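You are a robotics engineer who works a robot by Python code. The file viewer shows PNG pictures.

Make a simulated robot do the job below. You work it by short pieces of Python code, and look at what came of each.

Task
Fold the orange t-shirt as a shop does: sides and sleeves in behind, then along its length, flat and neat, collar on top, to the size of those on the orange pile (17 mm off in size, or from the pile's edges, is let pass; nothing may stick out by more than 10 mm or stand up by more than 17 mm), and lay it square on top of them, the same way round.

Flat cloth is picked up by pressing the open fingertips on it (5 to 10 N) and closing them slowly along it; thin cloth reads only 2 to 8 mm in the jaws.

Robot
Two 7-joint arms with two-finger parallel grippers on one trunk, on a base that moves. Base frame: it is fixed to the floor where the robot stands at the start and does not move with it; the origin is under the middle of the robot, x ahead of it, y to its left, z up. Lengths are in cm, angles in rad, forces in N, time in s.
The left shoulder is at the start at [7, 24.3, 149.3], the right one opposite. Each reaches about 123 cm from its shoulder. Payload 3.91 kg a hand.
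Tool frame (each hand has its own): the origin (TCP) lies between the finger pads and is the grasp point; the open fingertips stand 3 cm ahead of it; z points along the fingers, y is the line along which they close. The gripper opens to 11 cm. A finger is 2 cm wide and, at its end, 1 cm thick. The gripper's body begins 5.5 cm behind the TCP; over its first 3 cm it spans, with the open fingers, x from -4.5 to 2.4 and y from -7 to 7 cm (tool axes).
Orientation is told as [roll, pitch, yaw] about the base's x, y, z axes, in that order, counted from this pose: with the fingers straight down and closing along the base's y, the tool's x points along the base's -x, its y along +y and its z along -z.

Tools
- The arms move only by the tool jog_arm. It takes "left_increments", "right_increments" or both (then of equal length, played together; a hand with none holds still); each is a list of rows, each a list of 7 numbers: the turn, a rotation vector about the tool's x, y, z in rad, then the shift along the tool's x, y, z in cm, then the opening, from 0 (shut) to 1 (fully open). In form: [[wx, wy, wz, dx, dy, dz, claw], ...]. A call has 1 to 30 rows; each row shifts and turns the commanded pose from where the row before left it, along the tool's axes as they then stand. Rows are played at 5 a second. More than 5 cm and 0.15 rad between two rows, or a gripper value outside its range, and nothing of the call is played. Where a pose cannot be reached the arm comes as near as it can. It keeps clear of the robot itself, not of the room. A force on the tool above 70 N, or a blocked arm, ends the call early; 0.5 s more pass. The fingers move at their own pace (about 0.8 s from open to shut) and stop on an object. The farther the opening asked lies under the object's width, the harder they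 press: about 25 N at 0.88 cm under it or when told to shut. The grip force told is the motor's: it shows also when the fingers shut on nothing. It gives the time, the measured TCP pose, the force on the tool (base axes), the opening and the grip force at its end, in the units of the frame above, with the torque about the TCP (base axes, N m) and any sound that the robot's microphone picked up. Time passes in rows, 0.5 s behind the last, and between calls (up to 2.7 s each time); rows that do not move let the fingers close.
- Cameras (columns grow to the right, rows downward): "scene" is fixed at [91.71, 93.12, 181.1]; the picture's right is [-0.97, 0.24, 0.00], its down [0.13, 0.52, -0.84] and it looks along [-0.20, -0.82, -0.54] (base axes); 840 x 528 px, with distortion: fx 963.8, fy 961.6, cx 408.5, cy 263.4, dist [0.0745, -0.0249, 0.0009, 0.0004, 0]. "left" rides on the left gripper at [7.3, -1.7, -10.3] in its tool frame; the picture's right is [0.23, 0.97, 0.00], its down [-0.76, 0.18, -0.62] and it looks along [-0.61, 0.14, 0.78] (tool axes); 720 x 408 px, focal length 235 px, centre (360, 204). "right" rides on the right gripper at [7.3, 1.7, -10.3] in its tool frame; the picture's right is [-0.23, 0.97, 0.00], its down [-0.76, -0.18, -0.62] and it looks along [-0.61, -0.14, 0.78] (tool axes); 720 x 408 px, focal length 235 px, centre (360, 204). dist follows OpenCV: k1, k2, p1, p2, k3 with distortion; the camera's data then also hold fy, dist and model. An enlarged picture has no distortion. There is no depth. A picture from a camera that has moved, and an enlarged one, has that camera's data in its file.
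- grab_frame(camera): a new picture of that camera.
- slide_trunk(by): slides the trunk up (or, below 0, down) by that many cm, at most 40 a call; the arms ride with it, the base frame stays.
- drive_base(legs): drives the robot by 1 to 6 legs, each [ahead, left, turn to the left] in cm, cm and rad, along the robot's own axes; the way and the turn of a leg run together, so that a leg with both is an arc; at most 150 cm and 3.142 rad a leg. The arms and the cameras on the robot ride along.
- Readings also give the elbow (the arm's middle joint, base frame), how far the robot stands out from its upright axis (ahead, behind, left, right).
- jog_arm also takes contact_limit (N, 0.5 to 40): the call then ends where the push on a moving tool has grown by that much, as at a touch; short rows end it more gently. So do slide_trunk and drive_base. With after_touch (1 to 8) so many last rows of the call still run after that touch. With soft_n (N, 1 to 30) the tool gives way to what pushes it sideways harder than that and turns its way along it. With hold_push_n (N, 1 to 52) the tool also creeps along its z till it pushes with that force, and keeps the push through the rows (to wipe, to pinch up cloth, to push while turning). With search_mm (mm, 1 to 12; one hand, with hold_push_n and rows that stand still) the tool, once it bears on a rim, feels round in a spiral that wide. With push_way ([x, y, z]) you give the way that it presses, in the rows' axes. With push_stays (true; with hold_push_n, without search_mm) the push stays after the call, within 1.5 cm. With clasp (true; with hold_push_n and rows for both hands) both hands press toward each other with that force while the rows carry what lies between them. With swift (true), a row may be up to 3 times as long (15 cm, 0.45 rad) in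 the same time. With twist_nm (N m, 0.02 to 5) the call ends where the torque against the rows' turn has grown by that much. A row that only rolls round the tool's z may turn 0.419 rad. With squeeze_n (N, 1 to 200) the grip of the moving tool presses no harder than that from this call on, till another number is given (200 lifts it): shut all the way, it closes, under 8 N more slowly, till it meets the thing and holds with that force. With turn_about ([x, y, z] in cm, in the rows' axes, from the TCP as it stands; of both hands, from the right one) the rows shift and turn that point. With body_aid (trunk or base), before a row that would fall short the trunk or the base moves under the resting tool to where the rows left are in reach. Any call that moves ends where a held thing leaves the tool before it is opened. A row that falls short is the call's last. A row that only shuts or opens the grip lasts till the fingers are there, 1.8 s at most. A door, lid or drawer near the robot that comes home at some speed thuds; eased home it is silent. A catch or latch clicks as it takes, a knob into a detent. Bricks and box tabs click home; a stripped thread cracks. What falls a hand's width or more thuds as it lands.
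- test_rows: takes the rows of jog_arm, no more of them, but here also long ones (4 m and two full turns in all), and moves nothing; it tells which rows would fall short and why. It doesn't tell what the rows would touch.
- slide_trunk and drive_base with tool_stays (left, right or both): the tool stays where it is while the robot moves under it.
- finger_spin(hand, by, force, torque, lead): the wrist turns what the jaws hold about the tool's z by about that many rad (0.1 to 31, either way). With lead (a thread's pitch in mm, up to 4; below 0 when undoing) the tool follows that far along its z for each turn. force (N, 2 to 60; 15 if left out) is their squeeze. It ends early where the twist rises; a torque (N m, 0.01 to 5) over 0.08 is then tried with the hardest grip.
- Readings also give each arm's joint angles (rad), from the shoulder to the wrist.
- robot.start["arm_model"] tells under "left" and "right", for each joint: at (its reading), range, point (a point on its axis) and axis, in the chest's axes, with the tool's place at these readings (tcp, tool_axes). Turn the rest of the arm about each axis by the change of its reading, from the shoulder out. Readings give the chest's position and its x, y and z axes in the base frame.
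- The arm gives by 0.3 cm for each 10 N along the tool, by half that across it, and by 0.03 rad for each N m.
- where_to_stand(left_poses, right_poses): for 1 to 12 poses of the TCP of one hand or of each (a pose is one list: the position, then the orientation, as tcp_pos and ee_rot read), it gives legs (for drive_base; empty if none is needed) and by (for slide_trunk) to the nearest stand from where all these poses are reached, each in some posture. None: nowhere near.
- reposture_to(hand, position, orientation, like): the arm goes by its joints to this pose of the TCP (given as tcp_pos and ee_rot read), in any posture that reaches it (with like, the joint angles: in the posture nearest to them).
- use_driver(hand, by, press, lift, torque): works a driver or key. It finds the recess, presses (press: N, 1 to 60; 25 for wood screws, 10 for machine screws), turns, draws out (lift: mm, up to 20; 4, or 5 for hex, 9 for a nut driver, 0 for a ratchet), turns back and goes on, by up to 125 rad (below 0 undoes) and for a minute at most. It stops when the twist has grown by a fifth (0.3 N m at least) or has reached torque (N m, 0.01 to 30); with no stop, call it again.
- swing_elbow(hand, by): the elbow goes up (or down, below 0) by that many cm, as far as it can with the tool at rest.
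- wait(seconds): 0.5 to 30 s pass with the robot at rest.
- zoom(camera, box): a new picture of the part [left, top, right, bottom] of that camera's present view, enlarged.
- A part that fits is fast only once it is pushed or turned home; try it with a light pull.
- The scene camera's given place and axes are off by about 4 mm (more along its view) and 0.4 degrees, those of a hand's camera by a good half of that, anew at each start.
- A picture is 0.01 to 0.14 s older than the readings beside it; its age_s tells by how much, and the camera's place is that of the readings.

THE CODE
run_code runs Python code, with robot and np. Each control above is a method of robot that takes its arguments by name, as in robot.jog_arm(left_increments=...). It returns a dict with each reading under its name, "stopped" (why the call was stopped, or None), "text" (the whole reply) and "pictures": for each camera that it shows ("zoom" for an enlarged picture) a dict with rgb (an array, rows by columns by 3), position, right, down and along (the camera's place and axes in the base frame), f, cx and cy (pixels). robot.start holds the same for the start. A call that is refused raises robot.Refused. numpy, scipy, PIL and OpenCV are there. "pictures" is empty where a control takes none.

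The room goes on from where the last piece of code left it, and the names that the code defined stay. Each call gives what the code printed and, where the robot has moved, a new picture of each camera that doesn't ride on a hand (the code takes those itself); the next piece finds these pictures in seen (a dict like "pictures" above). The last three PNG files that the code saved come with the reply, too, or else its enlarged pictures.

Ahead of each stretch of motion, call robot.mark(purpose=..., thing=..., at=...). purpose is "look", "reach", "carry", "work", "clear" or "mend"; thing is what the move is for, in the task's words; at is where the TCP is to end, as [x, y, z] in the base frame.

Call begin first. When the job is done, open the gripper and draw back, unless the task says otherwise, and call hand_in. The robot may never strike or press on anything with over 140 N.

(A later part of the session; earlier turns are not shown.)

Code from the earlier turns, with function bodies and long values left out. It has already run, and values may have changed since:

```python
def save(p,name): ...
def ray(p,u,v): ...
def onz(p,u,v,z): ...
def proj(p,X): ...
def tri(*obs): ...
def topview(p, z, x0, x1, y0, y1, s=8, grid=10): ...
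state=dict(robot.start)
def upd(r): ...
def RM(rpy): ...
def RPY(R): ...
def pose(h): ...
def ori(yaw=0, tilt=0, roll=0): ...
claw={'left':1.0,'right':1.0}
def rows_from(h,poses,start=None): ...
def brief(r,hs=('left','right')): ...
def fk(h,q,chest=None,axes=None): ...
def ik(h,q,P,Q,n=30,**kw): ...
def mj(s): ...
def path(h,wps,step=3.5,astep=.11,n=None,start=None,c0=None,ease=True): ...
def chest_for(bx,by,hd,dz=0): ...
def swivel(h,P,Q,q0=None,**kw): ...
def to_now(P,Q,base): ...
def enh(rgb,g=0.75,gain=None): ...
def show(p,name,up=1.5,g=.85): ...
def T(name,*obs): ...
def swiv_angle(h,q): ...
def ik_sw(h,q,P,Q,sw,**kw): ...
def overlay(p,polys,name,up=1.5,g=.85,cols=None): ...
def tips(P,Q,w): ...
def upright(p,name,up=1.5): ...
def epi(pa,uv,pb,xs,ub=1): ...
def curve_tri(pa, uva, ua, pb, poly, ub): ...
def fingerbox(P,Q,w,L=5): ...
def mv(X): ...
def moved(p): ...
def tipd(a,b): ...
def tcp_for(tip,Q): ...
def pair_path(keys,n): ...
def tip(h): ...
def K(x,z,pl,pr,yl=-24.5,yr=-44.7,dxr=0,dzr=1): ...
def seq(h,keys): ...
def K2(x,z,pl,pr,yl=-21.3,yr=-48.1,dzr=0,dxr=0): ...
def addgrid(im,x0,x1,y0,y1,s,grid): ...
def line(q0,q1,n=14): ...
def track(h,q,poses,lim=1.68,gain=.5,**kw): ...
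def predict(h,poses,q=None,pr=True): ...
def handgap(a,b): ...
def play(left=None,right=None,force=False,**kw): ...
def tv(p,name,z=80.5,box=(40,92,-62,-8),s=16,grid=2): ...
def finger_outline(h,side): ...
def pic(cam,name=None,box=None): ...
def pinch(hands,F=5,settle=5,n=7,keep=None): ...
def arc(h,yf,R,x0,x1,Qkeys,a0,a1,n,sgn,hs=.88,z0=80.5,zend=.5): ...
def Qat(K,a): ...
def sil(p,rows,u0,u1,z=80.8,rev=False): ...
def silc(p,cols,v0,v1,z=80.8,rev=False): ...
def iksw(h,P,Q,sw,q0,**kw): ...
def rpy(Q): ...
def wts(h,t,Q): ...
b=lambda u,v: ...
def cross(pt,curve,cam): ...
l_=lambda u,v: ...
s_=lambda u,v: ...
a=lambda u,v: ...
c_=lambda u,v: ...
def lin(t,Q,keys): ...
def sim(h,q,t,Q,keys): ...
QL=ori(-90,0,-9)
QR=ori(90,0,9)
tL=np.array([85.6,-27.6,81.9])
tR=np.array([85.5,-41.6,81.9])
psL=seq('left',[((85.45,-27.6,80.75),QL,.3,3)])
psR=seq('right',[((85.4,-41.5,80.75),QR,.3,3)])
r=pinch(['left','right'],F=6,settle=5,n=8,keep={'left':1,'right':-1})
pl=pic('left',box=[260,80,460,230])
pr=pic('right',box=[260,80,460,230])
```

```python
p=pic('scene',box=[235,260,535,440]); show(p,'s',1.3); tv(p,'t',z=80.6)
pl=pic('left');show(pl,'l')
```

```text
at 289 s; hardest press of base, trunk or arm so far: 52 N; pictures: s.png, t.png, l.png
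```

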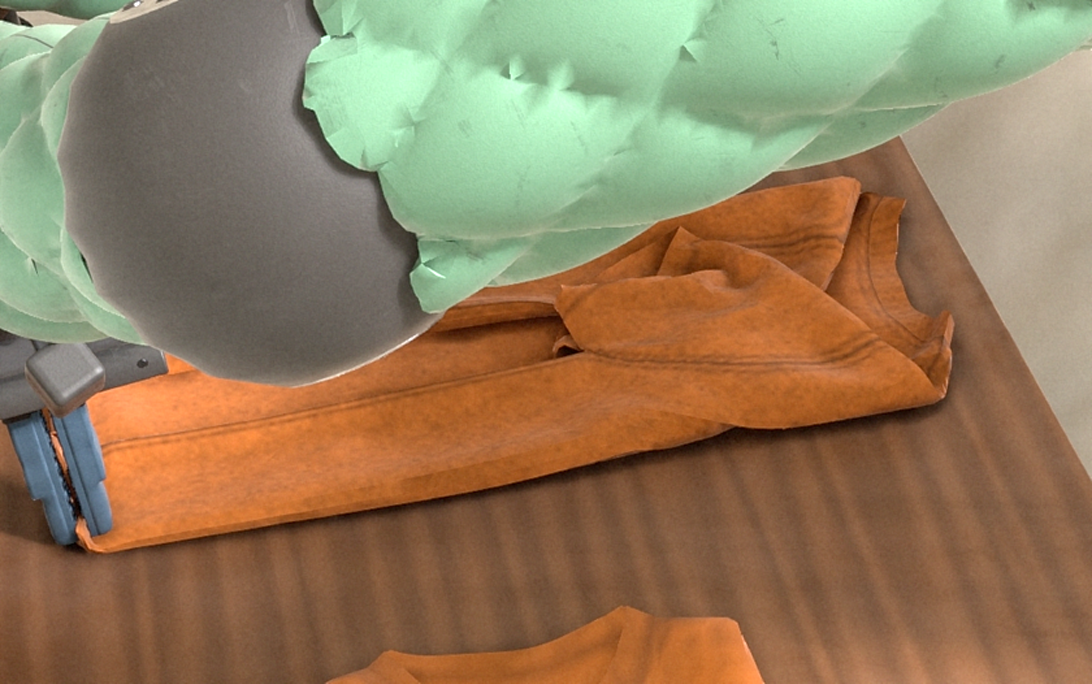

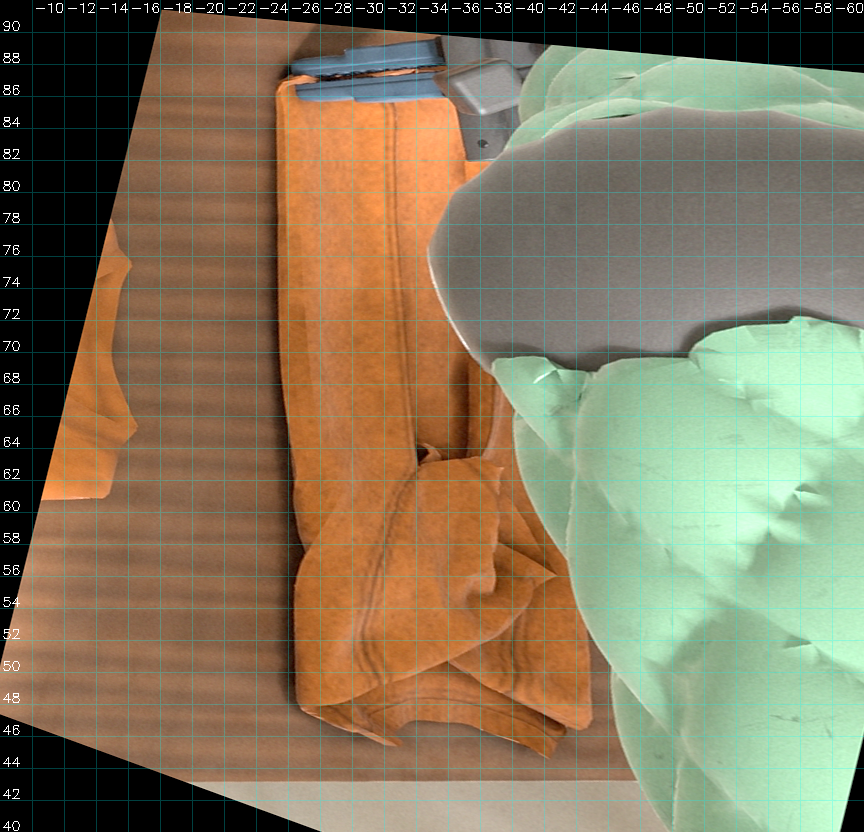

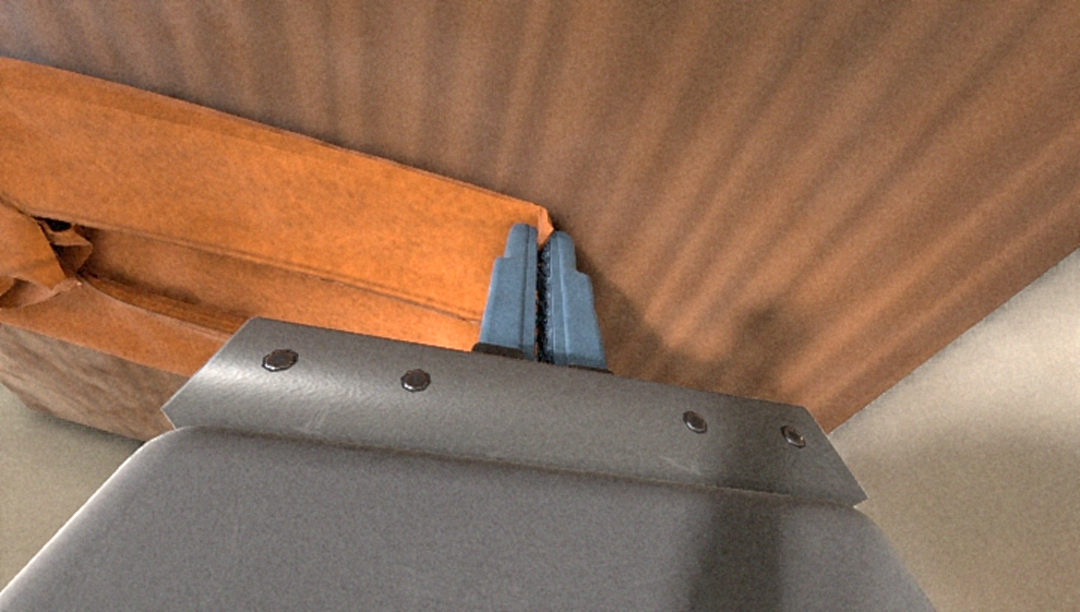

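```python
K=[(85.6,83.3,-8),(82,87.3,0),(75.5,93.2,14),(68,96.6,25),(61,95.2,32),(55.5,91.3,38),(52.2,87.2,42)]
def kk(x,z,a,dy=0,sp=0): return ((x,-27.65+dy+sp,z),ori(-90,0,a),(x,-41.55+dy-sp,z),ori(90,0,-a))
keys=[kk(x,z,a,-.6*min(1,i/4),.1) for i,(x,z,a) in enumerate(K)]
psL,psR=pair_path(keys,30)
r=play(left=psL,right=psR)
print(tip('left'),tip('right'))
p=pic('scene',box=[235,260,535,440]); show(p,'s',1.3)
pl=pic('left');pr=pic('right');show(pl,'l');show(pr,'r')
```

```text
left OK elbow ymin -3 xmax 85 zmin 126 end [ 74.  -3. 126.] wrist ymin -28 hand ymin -32.6 body zmin 88.6 q6 -1.79 q [ 1.17  0.01 -2.19  1.84  0.6  -1.79  1.07]
right OK elbow ymin -43 xmax 40 zmin 100 end [-12. -38. 103.] wrist ymin -42 hand ymin -52.2 body zmin 88.6 q6 -1.72 q [-0.28  0.53 -0.25  2.09  0.47 -0.91 -1.64]
t 295.8 stopped: None
  left p [50.19, -28.06, 89.0] rot [0.737, 0.002, -1.571] F [-1.9, 0.3, 0.3] w 0.34 gf 24.9 elb [73.9, -1.8, 125.5] q [1.155, 0.03, -2.183, 1.855, 0.576, -1.805, 1.065]
  right p [50.19, -42.06, 89.26] rot [-0.731, 0.0, 1.571] F [-0.4, 0.6, 0.9] w 0.36 gf 25.1 elb [-12.8, -37.7, 102.9] q [-0.283, 0.527, -0.255, 2.105, 0.443, -0.922, -1.628]
  base [13.9, 5.18, -0.508] chest [14.68, 4.4, 149.18] out [66.0, 27.0, 32.0, 60.0]
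[ 52.20620929 -28.05596772  86.77854015] [ 52.19284339 -42.05959207  87.02647852]
at 296 s; hardest press of base, trunk or arm so far: 52 N; pictures: scene, s.png, l.png, r.png
```

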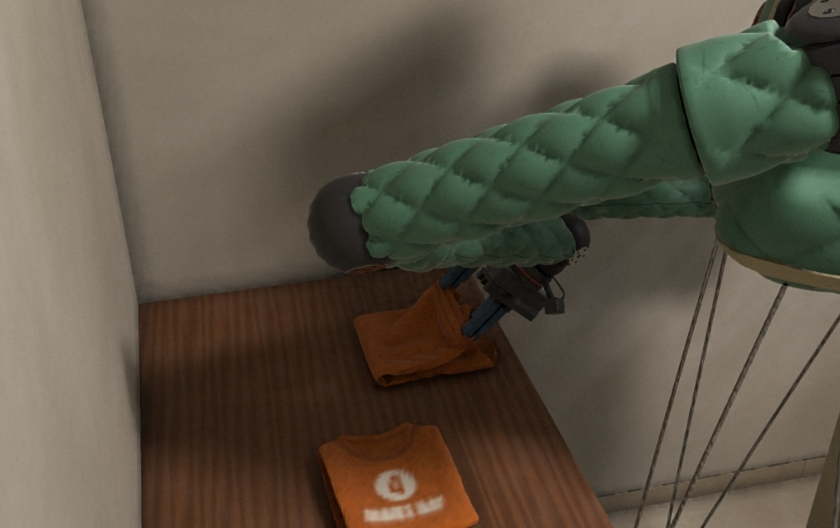

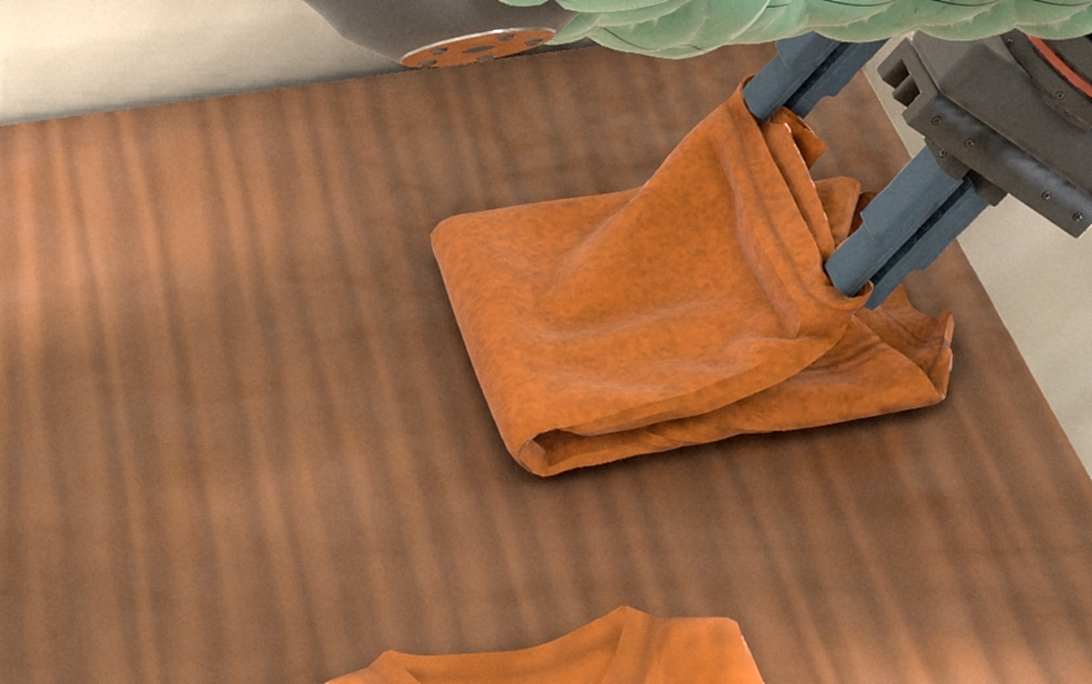

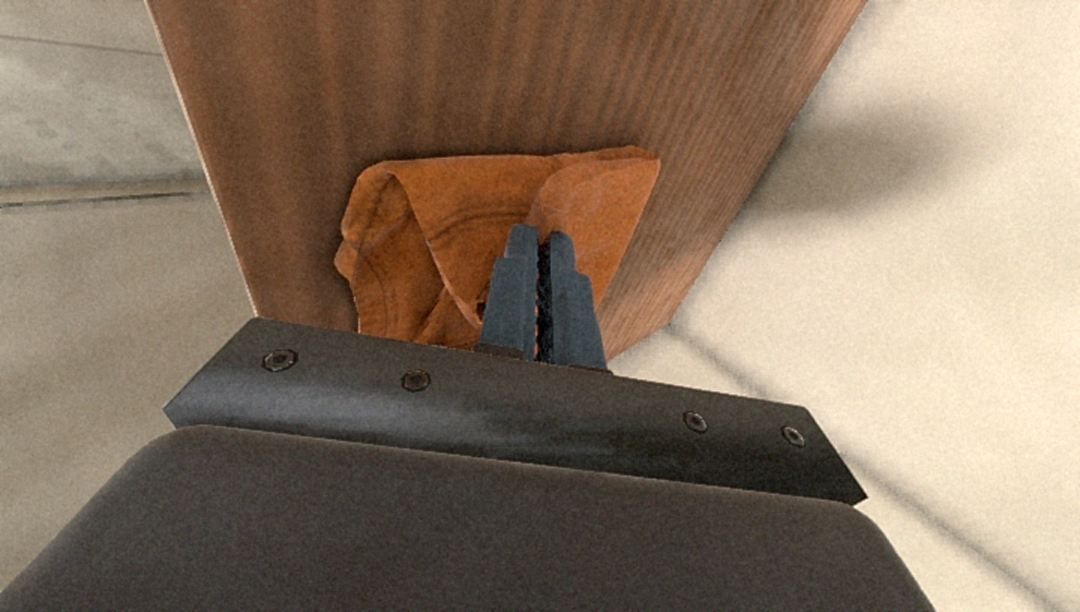

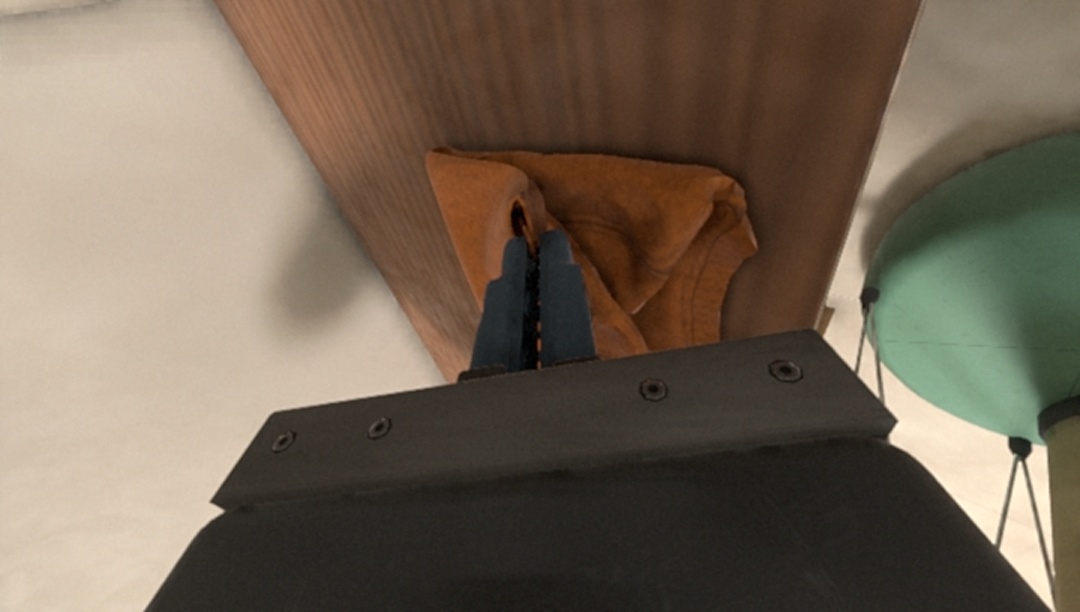

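```python
s_=lambda u,v:(p,u/1.3,v/1.3);l_=lambda u,v:(pl,u/1.5,v/1.5);r_=lambda u,v:(pr,u/1.5,v/1.5)
T('fold B',s_(520,462),l_(660,158));T('fold A',s_(431,237),r_(426,158));T('shoulder B',s_(942,399),l_(386,162));T('collar B',s_(949,313),l_(335,264));T('collar B2',s_(949,313),l_(344,240))
T('shoulder A',s_(856,181),r_(725,177))
for uv in [(520,462),(490,410),(460,330),(431,237)]: print(onz(p,uv[0]/1.3,uv[1]/1.3,81.3).round(1))
for uv in [(756,250),(745,260),(722,300),(740,185),(700,166),(600,155),(500,151),(440,149)]: print('R',onz(pr,uv[0]/1.5,uv[1]/1.5,80.7).round(1))
for uv in [(335,264),(341,225),(358,175),(386,161),(480,155),(560,152),(635,146)]: print('L',onz(pl,uv[0]/1.5,uv[1]/1.5,80.7).round(1))
z=pic('scene',box=[345,275,510,400]); show(z,'z',1.3)
zl=pic('left',box=[210,70,470,250]);zr=pic('right',box=[260,70,520,250]);show(zl,'l',1.4);show(zr,'r',1.4)
```

```text
fold B [ 67.9 -25.8  82.1] [0.42 0.42]
fold A [ 68.4 -43.5  81.7] [0.13 0.13]
shoulder B [ 48.1 -26.1  81.3] [0.15 0.15]
collar B [ 46.  -30.4  82. ] [0.45 0.45]
collar B2 [ 46.3 -29.   83. ] [0.67 0.67]
shoulder A [ 46.9 -43.2  81.5] [0.01 0.01]
[ 67.7 -26.1  81.3]
[ 68.2 -30.   81.3]
[ 68.3 -36.2  81.3]
[ 68.2 -43.8  81.3]
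R [ 45.6 -39.8  80.7]
R [ 46.  -39.2  80.7]
R [ 46.8 -36.5  80.7]
R [ 46.6 -42.6  80.7]
R [ 48.2 -43.3  80.7]
R [ 53.2 -43.7  80.7]
R [ 60.9 -43.8  80.7]
R [ 67.8 -43.9  80.7]
L [ 46.  -30.9  80.7]
L [ 46.5 -29.   80.7]
L [ 47.3 -26.9  80.7]
L [ 48.5 -26.4  80.7]
L [ 53.2 -26.2  80.7]
L [ 58.9 -26.1  80.7]
L [ 66.8 -25.8  80.7]
at 296 s; hardest press of base, trunk or arm so far: 52 N; pictures: z.png, l.png, r.png
```

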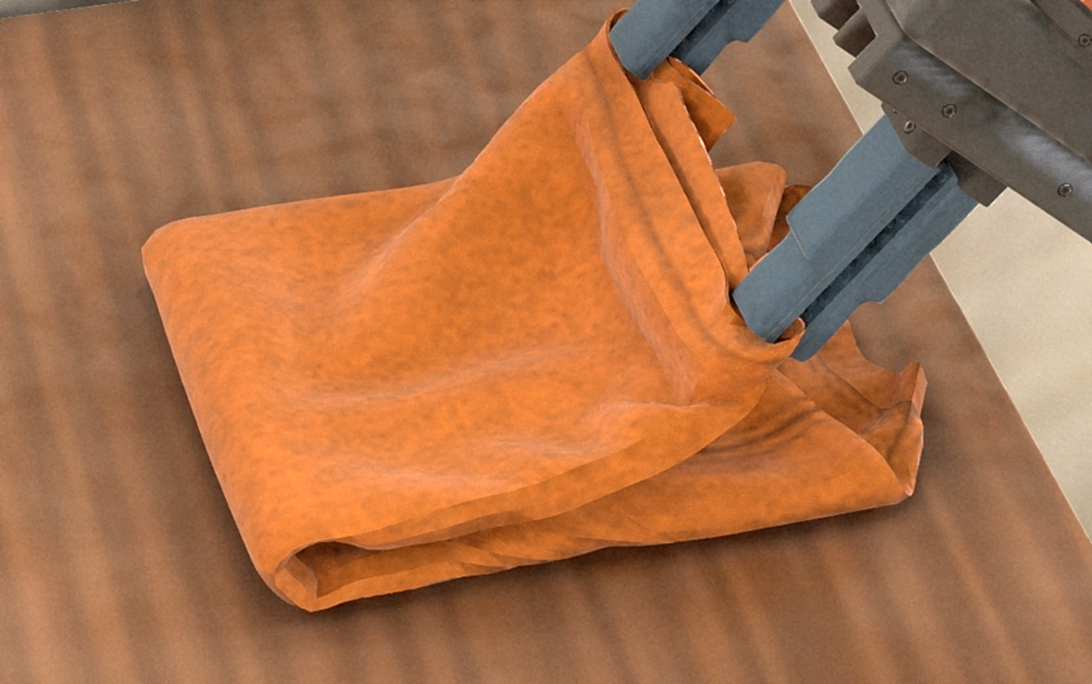

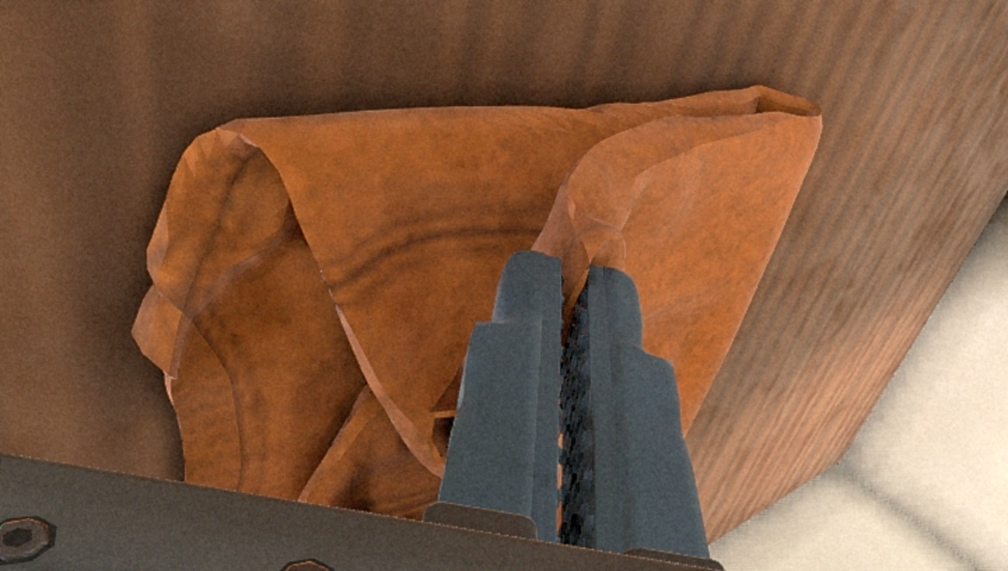

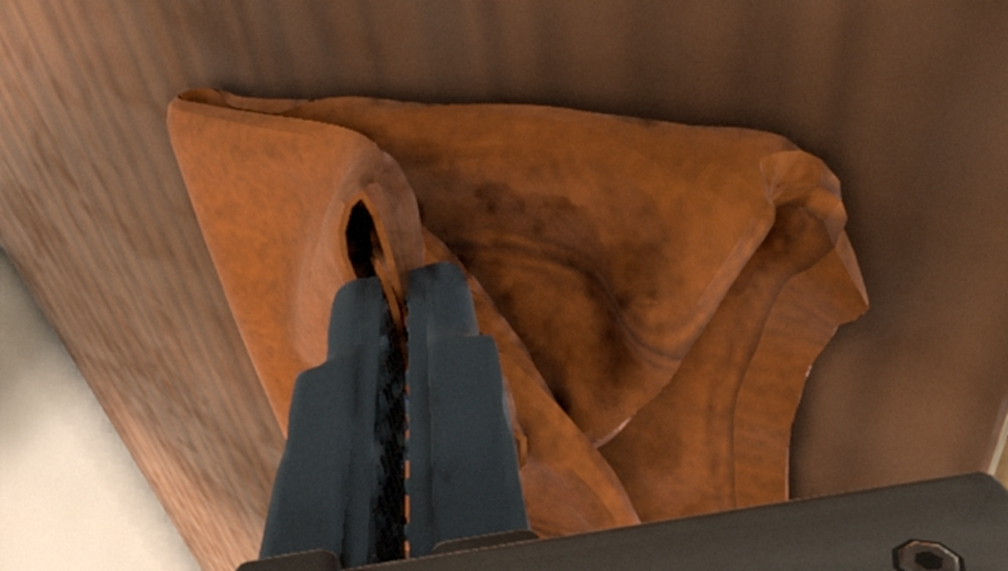

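```python
QL=ori(-90,0,44);QR=ori(90,0,-44)
keys=[((51.4,-28.15,84.2),QL,(51.4,-42.0,84.2),QR),((51.2,-28.2,81.9),QL,(51.2,-41.9,81.9),QR)]
psL,psR=pair_path(keys,7)
r=play(left=psL,right=psR)
print(tip('left'),tip('right'))
p=pic('scene',box=[345,275,510,400]); show(p,'z',1.3)
zl=pic('left',box=[210,70,470,250]);zr=pic('right',box=[260,70,520,250]);show(zl,'l',1.4);show(zr,'r',1.4)
```

```text
left OK elbow ymin -3 xmax 73 zmin 122 end [ 71.  -3. 122.] wrist ymin -28 hand ymin -32.7 body zmin 83.2 q6 -1.79 q [ 1.09 -0.01 -2.23  1.74  0.53 -1.77  1.07]
right OK elbow ymin -38 xmax -13 zmin 103 end [-14. -37. 103.] wrist ymin -42 hand ymin -52.1 body zmin 83.2 q6 -0.90 q [-0.3   0.52 -0.27  2.    0.46 -0.77 -1.68]
t 297.6 stopped: None
  left p [49.06, -28.24, 84.03] rot [0.77, -0.002, -1.569] F [-1.6, 0.5, 0.2] w 0.34 gf 25.1 elb [71.4, -2.8, 122.5] q [1.094, -0.01, -2.234, 1.756, 0.527, -1.785, 1.087]
  right p [49.1, -41.88, 84.03] rot [-0.768, -0.002, 1.567] F [-0.6, 0.5, 1.3] w 0.36 gf 25.0 elb [-14.0, -36.2, 102.9] q [-0.318, 0.511, -0.267, 2.014, 0.443, -0.775, -1.674]
  base [13.9, 5.18, -0.508] chest [14.64, 4.41, 149.23] out [64.0, 27.0, 32.0, 59.0]
[ 51.14841008 -28.240556    81.8762723 ] [ 51.18409544 -41.88359611  81.87209981]
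at 298 s; hardest press of base, trunk or arm so far: 52 N; pictures: scene, z.png, l.png, r.png
```

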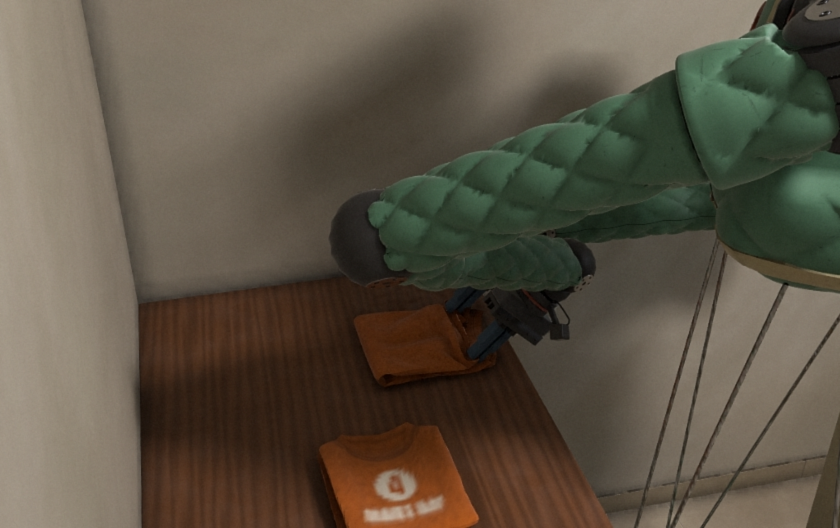

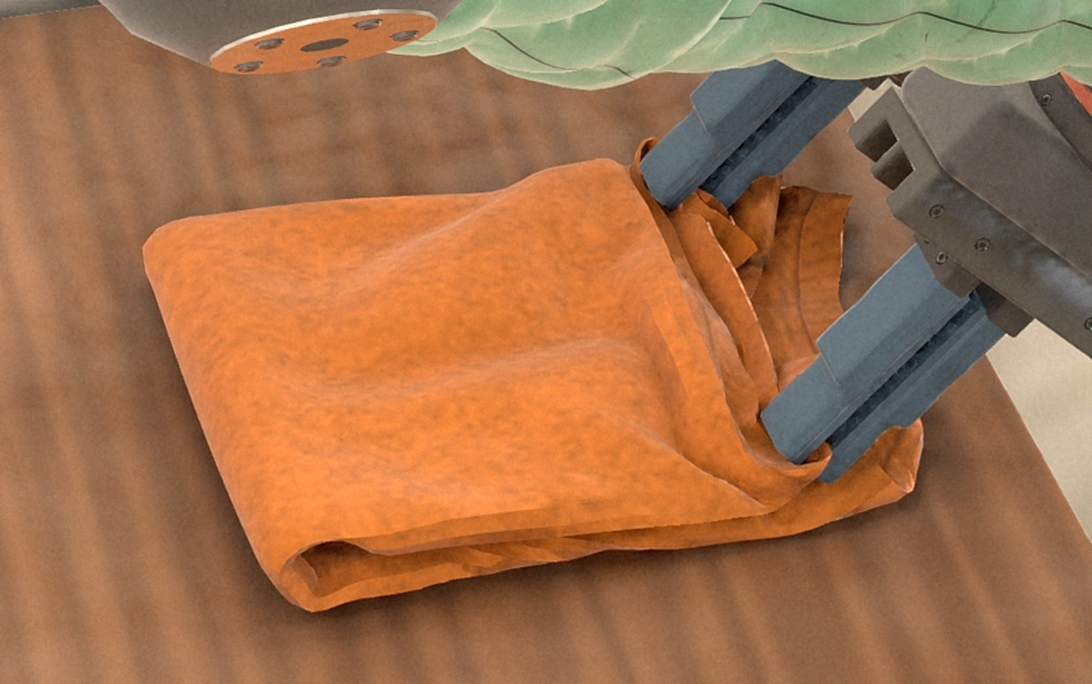

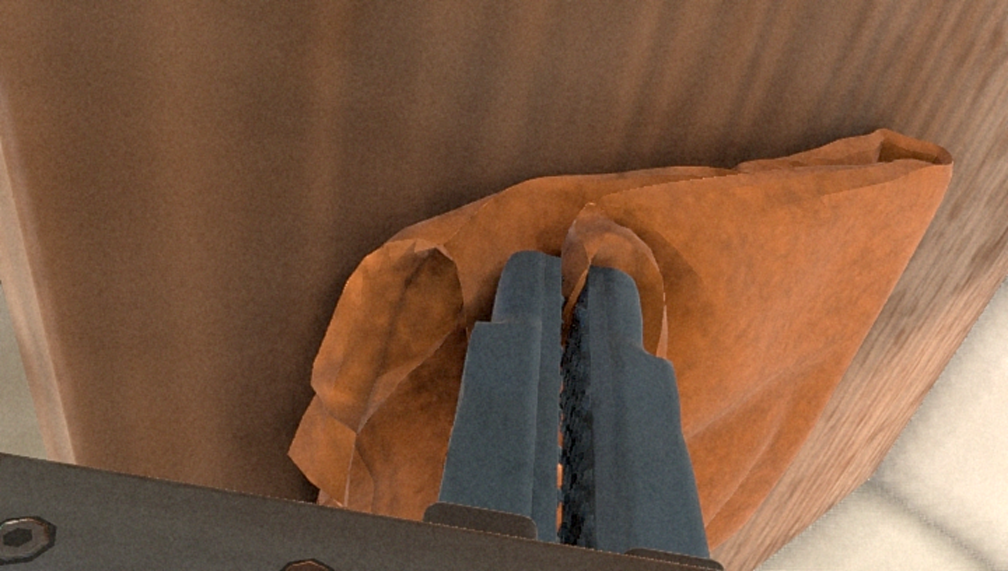

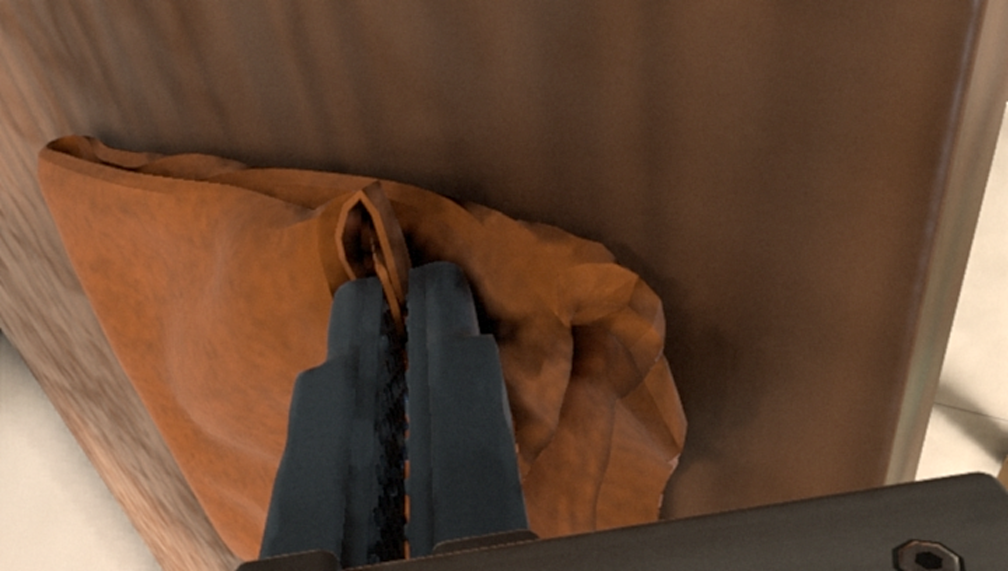

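```python
tl=tip('left');tr=tip('right')
psL=seq('left',[(tl+[-.1,0,-.4],None,0,2),(None,None,0,4),(tl+[-6.7,0,-.4],None,0,12),(None,None,0,2)])
psR=seq('right',[(tr+[-.1,0,-.4],None,0,2),(None,None,0,4),(tr+[-6.7,0,-.4],None,0,12),(None,None,0,2)])
robot.mark(purpose='work',thing='slide the folded t-shirt to the table edge to take hold of its open end',at=[float(v) for v in psR[-1][0]])
r=play(left=psL,right=psR,hold_push_n=4)
print(tip('left'),tip('right'))
p=pic('scene',box=[365,275,540,400]); show(p,'z',1.3)
zl=pic('left',box=[210,70,470,250]);zr=pic('right',box=[260,70,520,250]);show(zl,'l',1.4);show(zr,'r',1.4)
```

```text
left OK elbow ymin -8 xmax 71 zmin 121 end [ 67.  -8. 123.] wrist ymin -28 hand ymin -32.8 body zmin 82.7 q6 -1.80 q [ 1.09 -0.13 -2.3   1.73  0.62 -1.8   1.19]
right OK elbow ymin -37 xmax -14 zmin 103 end [-20. -37. 106.] wrist ymin -42 hand ymin -51.9 body zmin 82.7 q6 -0.77 q [-0.44  0.58 -0.22  2.05  0.48 -0.69 -1.68]
t 303.1 stopped: None
  left p [43.3, -28.36, 83.33] rot [0.784, -0.004, -1.569] F [2.6, 1.0, 17.3] w 0.31 gf 25.4 elb [67.8, -4.6, 119.4] q [1.023, -0.07, -2.231, 1.733, 0.511, -1.861, 1.114]
  right p [43.59, -41.85, 83.28] rot [-0.791, -0.002, 1.567] F [5.5, -0.2, 24.0] w 0.34 gf 25.1 elb [-19.1, -36.9, 106.0] q [-0.426, 0.576, -0.239, 2.044, 0.464, -0.663, -1.669]
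  base [13.9, 5.18, -0.508] chest [14.47, 4.65, 149.22] out [62.0, 27.0, 31.0, 62.0]
[ 45.41836416 -28.36469185  81.20573277] [ 45.72317093 -41.85387942  81.17060039]
at 304 s; hardest press of base, trunk or arm so far: 52 N; pictures: scene, z.png, l.png, r.png
```

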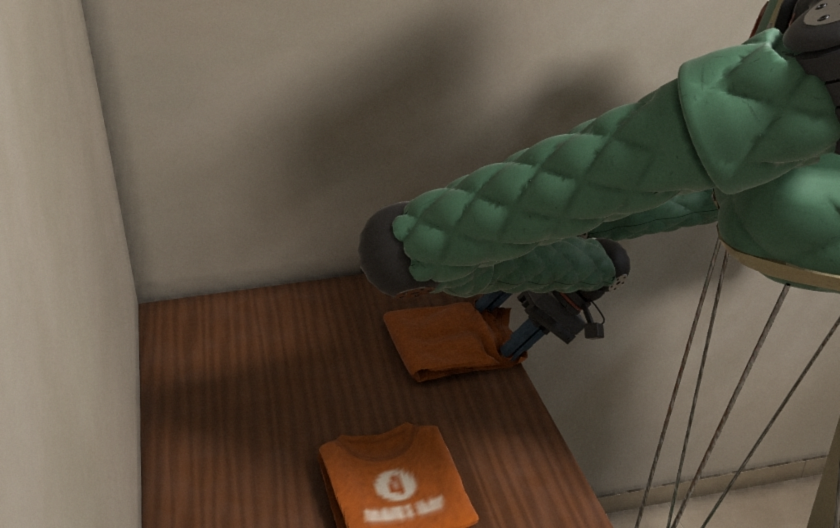

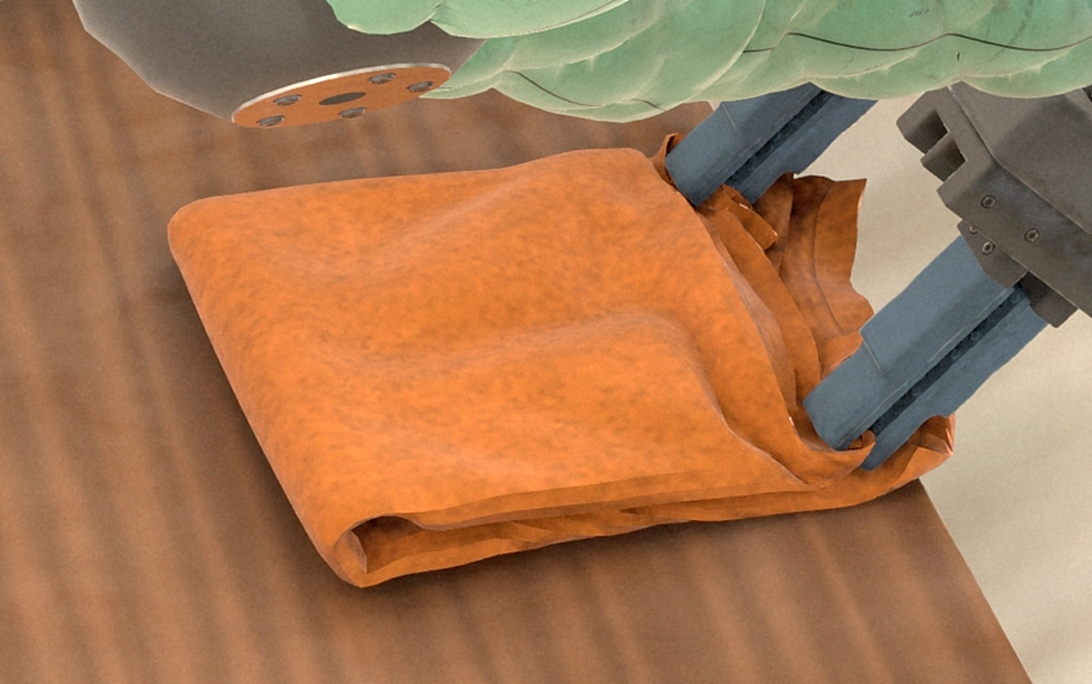

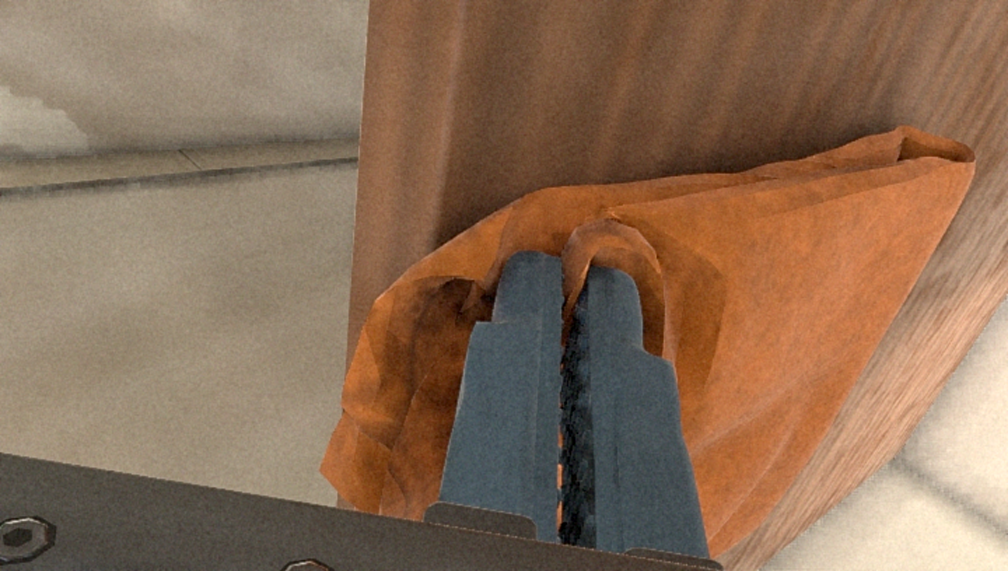

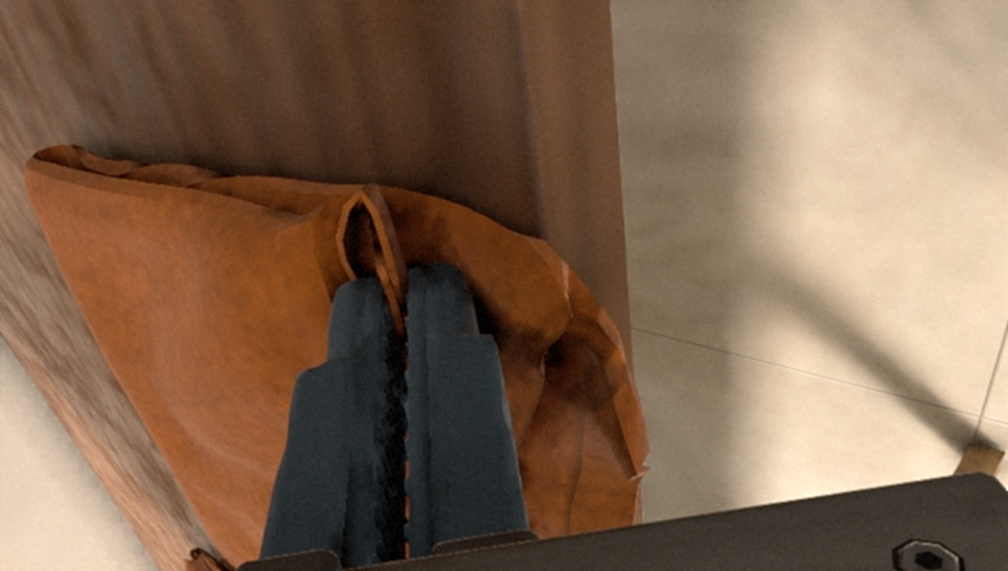

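```python
print(tip('left'),tip('right'),claw)
p=pic('scene',box=[365,275,540,400]); pl=pic('left');pr=pic('right')
s_=lambda u,v:(p,u/1.3,v/1.3);l_=lambda u,v:(zl,u/1.4,v/1.4);r_=lambda u,v:(zr,u/1.4,v/1.4)
T('fold B',s_(330,555),l_(974,160));T('fold B low',s_(362,586),l_(900,127));T('fold A',s_(168,228),r_(26,170))
T('shoulder B',s_(951,452),l_(376,302));T('collar B',s_(952,416),l_(322,468));T('collar A',s_(866,181),r_(648,467))
for uv in [(168,228),(215,335),(270,445),(330,555)]: print(onz(p,uv[0]/1.3,uv[1]/1.3,81.4).round(1))
for uv in [(455,20),(447,120),(438,230)]: print('edge L',onz(zl,uv[0]/1.4,uv[1]/1.4,80.05).round(2))
for uv in [(520,20),(530,120),(540,220)]: print('edge R',onz(zr,uv[0]/1.4,uv[1]/1.4,80.05).round(2))
for uv in [(920,480),(975,580),(1030,680)]: print('edge S',onz(p,uv[0]/1.3,uv[1]/1.3,80.05).round(2))
# lower edge of the slab on the plane x=43.1
for z_,uv in [(zl,(368,20)),(zl,(352,280)),(zr,(612,20)),(zr,(630,300))]:
    d=ray(z_,uv[0]/1.4,uv[1]/1.4); d=d[1] if isinstance(d,tuple) else d; o=np.array(z_['position']); print('slab',(o+d*(43.1-o[0])/d[0]).round(1),o.round(1))
show(pl,'l');show(pr,'r')
```

```text
[ 45.41836416 -28.36469185  81.20573277] [ 45.72317093 -41.85387942  81.17060039] {'left': 0.0, 'right': 0.0}
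fold B [ 62.  -25.7  82.4] [0.41 0.41]
fold B low [ 60.9 -25.7  80.4] [0.01 0.01]
fold A [ 63.  -43.3  81.9] [0.16 0.16]
shoulder B [ 41.6 -27.8  80.3] [0.03 0.03]
collar B [ 40.6 -30.7  80. ] [0.52 0.52]
collar A [ 40.1 -40.5  81.7] [0.01 0.01]
[ 62.9 -43.8  81.4]
[ 62.7 -37.7  81.4]
[ 62.3 -31.8  81.4]
[ 61.8 -26.2  81.4]
edge L [ 42.63 -23.4   80.05]
edge L [ 42.73 -24.83  80.05]
edge L [ 42.86 -26.73  80.05]
edge R [ 42.85 -46.68  80.05]
edge R [ 42.9  -45.26  80.05]
edge R [ 42.97 -43.57  80.05]
edge S [ 42.86 -27.    80.05]
edge S [ 42.86 -22.02  80.05]
edge S [ 42.87 -17.28  80.05]
slab [ 43.1 -24.2  77.2] [ 34.9 -20.9  89.4]
slab [ 43.1 -29.3  77.3] [ 34.9 -20.9  89.4]
slab [ 43.1 -45.9  77.4] [ 35.1 -49.1  89.3]
slab [ 43.1 -40.4  77.4] [ 35.1 -49.1  89.3]
at 306 s; hardest press of base, trunk or arm so far: 52 N; pictures: l.png, r.png
```

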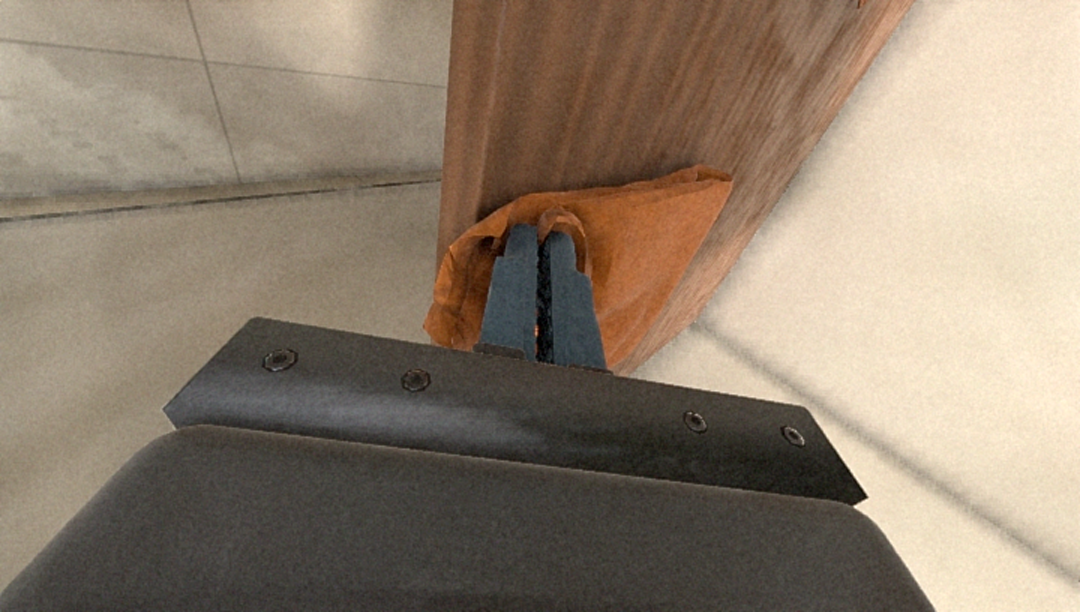

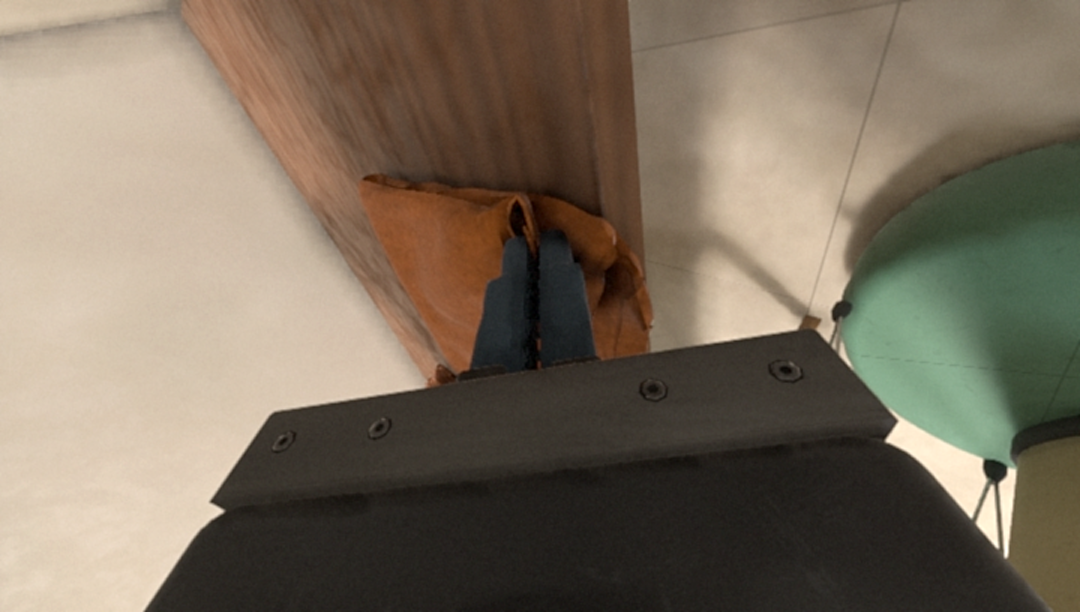

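```python
tl=tip('left');tr=tip('right')
QL=pose('left')[1];QR=pose('right')[1]
psL=seq('left',[(tl+[-.1,0,.15],None,0,1),(tl+[-1.25,0,.15],None,0,4),(None,None,0,1),(tl+[-1.3,0,1.2],None,0,3),(tl+[-2.4,.1,1.2],None,0,3)])
psR=seq('right',[(tr+[-.1,0,.25],None,0,1),(tr+[-1.35,0,.25],None,0,4),(None,None,0,1),(tr+[-1.4,0,1.4],None,0,3),(tr+[-3.2,-.1,1.4],None,0,3)])
r=play(left=psL,right=psR)
print(tip('left'),tip('right'))
p=pic('scene',box=[375,275,550,400]); show(p,'z',1.3)
zl=pic('left',box=[210,70,470,250]);zr=pic('right',box=[260,70,520,250]);show(zl,'l',1.4);show(zr,'r',1.4)
```

```text
left OK elbow ymin -10 xmax 67 zmin 122 end [ 66. -10. 124.] wrist ymin -28 hand ymin -32.9 body zmin 82.4 q6 -1.82 q [ 1.12 -0.19 -2.34  1.74  0.68 -1.8   1.25]
right OK elbow ymin -38 xmax -19 zmin 106 end [-22. -38. 108.] wrist ymin -42 hand ymin -52.0 body zmin 82.4 q6 -0.67 q [-0.48  0.62 -0.21  2.08  0.49 -0.65 -1.66]
t 308.7 stopped: None
  left p [40.84, -28.15, 84.26] rot [0.77, -0.002, -1.569] F [-1.5, 0.3, 0.4] w 0.34 gf 24.9 elb [67.1, -4.9, 118.6] q [1.007, -0.082, -2.217, 1.763, 0.517, -1.897, 1.124]
  right p [40.23, -41.98, 84.02] rot [-0.77, -0.003, 1.567] F [0.0, 0.5, 1.0] w 0.36 gf 24.9 elb [-22.1, -37.1, 108.0] q [-0.496, 0.609, -0.204, 2.093, 0.469, -0.667, -1.658]
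  base [13.9, 5.18, -0.508] chest [14.44, 4.38, 149.08] out [62.0, 27.0, 31.0, 64.0]
[ 42.92841008 -28.150556    82.1062723 ] [ 42.3184152  -41.98146711  81.86627768]
at 309 s; hardest press of base, trunk or arm so far: 52 N; pictures: scene, z.png, l.png, r.png
```

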